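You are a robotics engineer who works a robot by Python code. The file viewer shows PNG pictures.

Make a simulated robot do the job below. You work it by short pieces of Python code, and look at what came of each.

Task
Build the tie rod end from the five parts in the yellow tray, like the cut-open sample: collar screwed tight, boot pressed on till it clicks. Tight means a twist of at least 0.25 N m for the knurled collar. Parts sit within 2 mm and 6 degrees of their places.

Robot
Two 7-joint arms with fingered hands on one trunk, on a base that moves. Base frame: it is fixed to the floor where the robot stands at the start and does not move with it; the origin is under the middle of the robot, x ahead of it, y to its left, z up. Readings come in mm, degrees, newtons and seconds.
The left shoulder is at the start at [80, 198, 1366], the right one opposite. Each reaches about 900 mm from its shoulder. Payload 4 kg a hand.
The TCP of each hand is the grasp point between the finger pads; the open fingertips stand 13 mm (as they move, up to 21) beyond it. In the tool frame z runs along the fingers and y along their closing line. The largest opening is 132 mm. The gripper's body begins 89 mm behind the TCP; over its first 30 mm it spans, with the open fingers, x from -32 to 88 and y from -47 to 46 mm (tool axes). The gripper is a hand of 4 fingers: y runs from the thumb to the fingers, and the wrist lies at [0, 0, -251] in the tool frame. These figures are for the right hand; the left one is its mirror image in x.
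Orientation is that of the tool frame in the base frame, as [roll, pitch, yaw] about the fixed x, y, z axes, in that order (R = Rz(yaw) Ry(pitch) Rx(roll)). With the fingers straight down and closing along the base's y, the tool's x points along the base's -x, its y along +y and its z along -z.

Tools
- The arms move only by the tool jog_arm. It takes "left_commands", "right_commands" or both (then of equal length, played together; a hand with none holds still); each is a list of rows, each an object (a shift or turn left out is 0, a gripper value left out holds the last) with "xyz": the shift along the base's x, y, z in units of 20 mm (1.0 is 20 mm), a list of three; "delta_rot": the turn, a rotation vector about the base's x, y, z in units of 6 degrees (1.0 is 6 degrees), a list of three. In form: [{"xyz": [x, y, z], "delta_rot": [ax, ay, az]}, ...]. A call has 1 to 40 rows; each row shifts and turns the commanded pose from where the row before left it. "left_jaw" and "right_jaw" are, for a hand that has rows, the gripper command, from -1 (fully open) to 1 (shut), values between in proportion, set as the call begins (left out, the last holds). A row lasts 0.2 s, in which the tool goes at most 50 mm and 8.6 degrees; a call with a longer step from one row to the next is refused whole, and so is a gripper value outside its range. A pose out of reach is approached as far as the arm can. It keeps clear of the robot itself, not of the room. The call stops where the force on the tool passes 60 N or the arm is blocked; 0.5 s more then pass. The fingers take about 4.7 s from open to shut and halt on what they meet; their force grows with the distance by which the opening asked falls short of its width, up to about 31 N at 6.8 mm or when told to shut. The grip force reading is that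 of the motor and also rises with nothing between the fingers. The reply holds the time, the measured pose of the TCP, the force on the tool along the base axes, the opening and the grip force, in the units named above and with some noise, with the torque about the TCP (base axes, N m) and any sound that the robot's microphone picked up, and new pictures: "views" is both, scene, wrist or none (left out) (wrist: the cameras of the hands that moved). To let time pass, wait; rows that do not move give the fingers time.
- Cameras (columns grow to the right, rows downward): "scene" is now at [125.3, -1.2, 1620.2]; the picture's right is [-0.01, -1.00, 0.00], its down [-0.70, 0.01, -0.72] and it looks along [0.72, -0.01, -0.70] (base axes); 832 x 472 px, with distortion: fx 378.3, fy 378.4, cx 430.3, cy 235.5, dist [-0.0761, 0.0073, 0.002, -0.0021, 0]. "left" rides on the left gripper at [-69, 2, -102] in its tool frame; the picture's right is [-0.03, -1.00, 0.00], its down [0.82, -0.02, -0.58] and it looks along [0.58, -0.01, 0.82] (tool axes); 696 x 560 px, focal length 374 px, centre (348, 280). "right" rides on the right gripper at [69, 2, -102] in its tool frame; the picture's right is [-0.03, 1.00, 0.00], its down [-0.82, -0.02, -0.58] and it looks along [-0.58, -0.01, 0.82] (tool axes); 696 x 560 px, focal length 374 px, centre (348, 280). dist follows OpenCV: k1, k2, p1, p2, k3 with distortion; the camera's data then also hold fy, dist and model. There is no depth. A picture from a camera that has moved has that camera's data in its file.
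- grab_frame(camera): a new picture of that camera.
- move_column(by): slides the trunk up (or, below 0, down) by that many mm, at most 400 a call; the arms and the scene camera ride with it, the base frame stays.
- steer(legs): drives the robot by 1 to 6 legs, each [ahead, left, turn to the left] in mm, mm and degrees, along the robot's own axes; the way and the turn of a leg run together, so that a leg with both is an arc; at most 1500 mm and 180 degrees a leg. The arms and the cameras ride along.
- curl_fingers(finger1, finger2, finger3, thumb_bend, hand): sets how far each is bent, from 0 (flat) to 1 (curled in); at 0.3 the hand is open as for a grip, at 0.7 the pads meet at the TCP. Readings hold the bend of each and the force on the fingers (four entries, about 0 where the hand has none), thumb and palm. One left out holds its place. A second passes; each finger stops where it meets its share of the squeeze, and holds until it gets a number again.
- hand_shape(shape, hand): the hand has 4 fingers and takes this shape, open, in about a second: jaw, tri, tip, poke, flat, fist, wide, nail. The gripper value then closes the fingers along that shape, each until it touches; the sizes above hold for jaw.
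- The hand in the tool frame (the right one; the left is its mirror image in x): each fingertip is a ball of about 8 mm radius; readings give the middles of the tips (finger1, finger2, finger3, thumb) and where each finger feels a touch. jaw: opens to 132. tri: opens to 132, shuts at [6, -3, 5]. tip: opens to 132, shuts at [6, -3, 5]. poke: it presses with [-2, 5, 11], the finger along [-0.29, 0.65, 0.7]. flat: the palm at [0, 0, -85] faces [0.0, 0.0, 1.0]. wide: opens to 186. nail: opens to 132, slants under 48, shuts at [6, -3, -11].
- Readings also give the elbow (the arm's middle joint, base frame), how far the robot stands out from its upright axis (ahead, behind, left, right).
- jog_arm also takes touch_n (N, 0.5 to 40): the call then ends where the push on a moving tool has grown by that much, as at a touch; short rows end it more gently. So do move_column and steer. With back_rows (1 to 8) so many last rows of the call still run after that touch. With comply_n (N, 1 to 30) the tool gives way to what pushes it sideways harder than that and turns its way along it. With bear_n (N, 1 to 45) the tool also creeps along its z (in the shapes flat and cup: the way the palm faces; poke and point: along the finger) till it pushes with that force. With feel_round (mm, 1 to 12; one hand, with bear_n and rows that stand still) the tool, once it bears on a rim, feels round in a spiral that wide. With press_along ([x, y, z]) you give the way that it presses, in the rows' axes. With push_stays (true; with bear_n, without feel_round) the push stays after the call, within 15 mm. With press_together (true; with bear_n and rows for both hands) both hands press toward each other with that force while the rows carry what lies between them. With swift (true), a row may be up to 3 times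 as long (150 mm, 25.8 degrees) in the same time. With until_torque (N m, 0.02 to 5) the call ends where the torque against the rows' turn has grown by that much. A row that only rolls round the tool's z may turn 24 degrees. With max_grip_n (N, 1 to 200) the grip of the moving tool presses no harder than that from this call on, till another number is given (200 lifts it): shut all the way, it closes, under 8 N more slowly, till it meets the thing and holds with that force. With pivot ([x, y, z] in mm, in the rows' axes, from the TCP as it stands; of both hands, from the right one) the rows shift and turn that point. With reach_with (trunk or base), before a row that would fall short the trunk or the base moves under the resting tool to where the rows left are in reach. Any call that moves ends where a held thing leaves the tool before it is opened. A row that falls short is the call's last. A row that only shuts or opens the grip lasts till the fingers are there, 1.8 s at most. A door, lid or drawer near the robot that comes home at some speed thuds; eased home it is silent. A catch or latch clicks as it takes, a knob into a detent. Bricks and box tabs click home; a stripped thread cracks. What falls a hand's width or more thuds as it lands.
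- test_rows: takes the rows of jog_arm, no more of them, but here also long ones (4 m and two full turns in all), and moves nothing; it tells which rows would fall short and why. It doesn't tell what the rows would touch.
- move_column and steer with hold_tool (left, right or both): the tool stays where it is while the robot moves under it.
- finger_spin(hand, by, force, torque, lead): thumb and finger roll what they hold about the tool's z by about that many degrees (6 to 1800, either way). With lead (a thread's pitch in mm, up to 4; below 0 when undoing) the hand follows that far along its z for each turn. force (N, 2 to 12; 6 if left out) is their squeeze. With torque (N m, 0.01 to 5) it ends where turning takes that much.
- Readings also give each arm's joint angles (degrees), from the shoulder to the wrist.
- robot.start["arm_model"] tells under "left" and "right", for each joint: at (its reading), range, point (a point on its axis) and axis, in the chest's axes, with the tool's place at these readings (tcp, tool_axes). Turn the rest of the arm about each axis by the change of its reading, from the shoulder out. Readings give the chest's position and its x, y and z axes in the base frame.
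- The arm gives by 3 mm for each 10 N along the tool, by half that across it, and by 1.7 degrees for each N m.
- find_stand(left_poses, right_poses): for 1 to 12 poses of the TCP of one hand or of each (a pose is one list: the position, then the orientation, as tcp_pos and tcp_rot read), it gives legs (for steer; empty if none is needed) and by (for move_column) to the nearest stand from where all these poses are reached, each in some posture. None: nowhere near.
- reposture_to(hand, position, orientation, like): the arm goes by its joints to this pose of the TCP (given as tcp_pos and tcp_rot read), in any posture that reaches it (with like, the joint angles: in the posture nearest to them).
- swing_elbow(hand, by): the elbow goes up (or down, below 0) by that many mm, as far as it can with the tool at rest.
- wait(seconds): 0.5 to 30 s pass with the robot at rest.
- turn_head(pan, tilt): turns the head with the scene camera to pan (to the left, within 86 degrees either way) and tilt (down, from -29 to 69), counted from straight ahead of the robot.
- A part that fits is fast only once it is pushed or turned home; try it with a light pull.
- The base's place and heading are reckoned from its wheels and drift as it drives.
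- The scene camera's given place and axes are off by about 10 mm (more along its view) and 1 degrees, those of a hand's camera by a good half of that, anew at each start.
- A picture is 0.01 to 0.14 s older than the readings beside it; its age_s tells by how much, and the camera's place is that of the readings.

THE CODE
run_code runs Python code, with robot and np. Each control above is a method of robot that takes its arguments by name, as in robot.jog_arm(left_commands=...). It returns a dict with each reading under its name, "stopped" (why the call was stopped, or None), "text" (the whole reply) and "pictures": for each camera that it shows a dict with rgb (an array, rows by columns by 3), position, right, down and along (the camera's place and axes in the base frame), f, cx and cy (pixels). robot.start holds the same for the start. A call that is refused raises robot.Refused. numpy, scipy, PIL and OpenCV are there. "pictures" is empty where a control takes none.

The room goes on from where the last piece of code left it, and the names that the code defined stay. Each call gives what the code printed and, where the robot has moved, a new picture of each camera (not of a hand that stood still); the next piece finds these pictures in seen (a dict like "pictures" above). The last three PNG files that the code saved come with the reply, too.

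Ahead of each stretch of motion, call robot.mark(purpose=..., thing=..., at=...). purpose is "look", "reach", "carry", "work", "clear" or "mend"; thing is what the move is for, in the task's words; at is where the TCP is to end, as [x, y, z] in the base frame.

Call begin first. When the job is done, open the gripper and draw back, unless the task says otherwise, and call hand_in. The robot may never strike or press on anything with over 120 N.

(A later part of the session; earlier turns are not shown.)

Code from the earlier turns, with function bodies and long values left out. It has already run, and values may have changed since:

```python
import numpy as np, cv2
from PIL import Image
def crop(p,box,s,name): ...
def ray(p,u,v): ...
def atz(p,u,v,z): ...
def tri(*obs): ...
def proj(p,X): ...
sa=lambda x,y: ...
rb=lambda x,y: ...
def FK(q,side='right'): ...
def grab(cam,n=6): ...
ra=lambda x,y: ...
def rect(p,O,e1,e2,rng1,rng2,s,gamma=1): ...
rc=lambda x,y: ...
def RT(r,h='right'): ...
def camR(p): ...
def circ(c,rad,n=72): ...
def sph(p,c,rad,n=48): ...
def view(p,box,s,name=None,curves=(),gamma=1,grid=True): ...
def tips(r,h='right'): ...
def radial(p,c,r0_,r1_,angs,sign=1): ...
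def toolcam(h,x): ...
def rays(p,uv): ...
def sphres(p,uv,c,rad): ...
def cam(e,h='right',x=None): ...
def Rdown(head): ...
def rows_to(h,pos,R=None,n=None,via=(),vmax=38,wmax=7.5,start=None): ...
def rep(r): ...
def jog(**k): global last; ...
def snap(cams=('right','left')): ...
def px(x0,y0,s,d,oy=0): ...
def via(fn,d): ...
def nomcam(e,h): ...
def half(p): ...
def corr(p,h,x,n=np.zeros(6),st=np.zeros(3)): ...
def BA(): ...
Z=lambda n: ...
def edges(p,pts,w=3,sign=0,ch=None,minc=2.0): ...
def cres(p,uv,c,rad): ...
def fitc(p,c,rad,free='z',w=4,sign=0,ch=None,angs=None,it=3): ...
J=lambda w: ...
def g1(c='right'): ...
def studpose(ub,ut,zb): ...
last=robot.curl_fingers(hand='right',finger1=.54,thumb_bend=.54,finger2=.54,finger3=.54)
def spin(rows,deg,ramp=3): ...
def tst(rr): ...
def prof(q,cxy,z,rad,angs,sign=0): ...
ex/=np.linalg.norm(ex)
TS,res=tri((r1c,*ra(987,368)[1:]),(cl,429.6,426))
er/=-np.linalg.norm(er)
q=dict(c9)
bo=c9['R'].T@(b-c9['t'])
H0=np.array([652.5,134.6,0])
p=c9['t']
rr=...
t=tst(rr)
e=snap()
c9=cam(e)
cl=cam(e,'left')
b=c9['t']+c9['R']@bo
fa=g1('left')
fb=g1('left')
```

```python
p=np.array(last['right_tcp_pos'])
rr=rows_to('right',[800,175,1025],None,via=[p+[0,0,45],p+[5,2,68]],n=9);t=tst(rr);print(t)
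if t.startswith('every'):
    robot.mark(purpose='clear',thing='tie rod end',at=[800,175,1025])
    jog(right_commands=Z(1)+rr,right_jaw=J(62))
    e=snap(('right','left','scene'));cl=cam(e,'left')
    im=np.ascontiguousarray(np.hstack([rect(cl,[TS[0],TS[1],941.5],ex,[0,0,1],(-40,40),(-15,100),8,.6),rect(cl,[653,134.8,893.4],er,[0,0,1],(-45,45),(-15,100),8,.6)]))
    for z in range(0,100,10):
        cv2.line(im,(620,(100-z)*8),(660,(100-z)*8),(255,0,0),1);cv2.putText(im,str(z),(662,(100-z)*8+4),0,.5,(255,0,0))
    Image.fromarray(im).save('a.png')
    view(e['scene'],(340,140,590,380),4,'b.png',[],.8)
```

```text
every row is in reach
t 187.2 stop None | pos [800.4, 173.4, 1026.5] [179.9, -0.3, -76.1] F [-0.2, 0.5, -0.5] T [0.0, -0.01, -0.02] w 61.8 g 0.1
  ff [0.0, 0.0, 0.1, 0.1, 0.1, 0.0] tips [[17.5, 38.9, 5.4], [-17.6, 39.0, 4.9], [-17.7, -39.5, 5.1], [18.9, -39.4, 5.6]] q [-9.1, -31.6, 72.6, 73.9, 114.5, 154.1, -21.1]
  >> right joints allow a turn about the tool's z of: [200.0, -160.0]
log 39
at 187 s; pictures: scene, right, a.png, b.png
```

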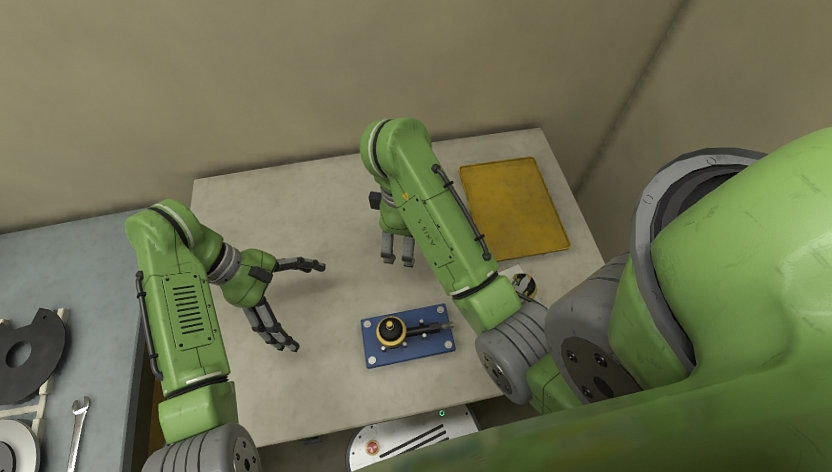

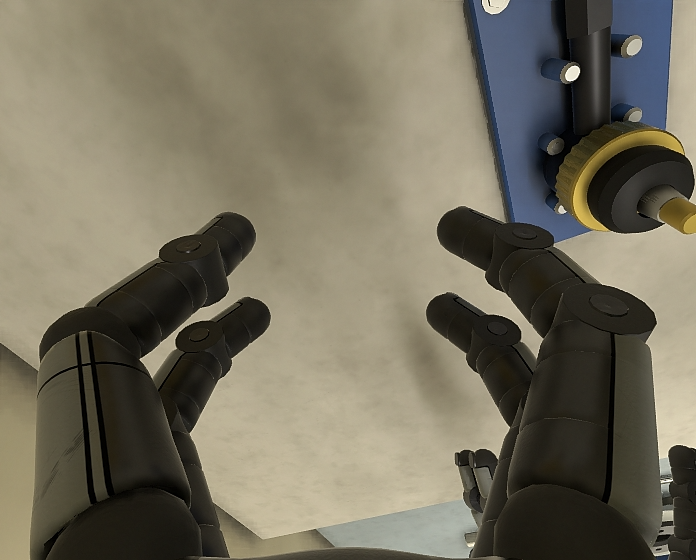

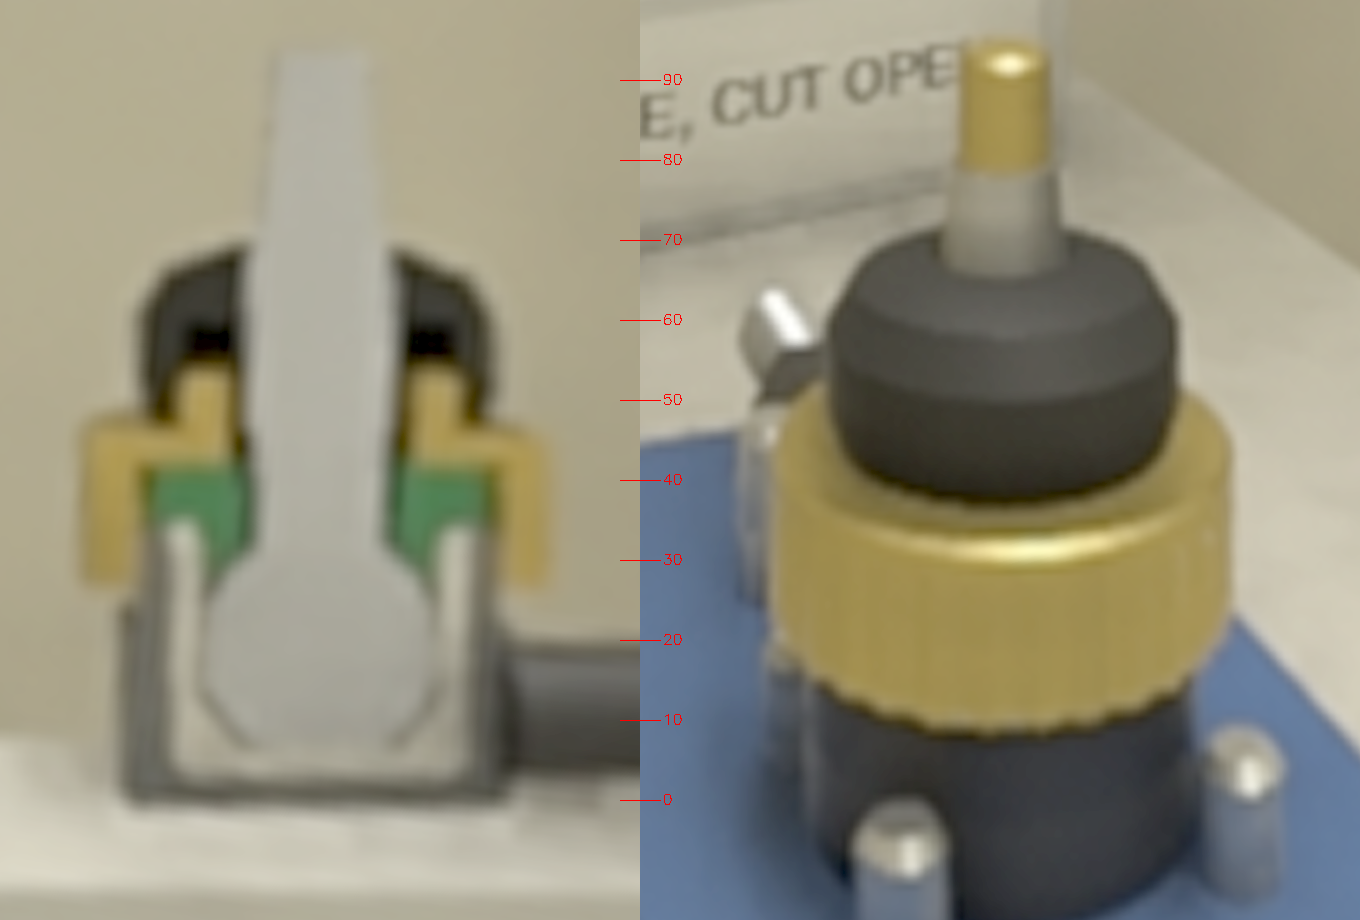

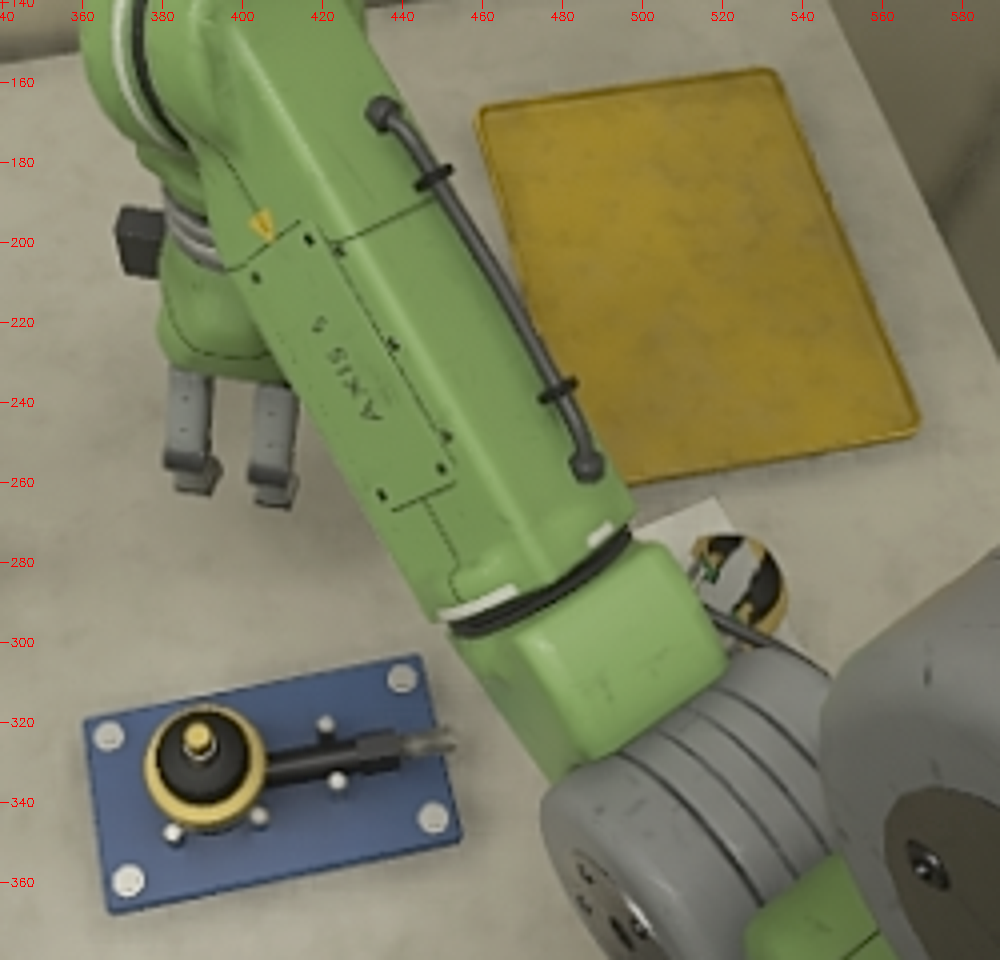

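Request:
hand_in()

```text
Handed in.
```

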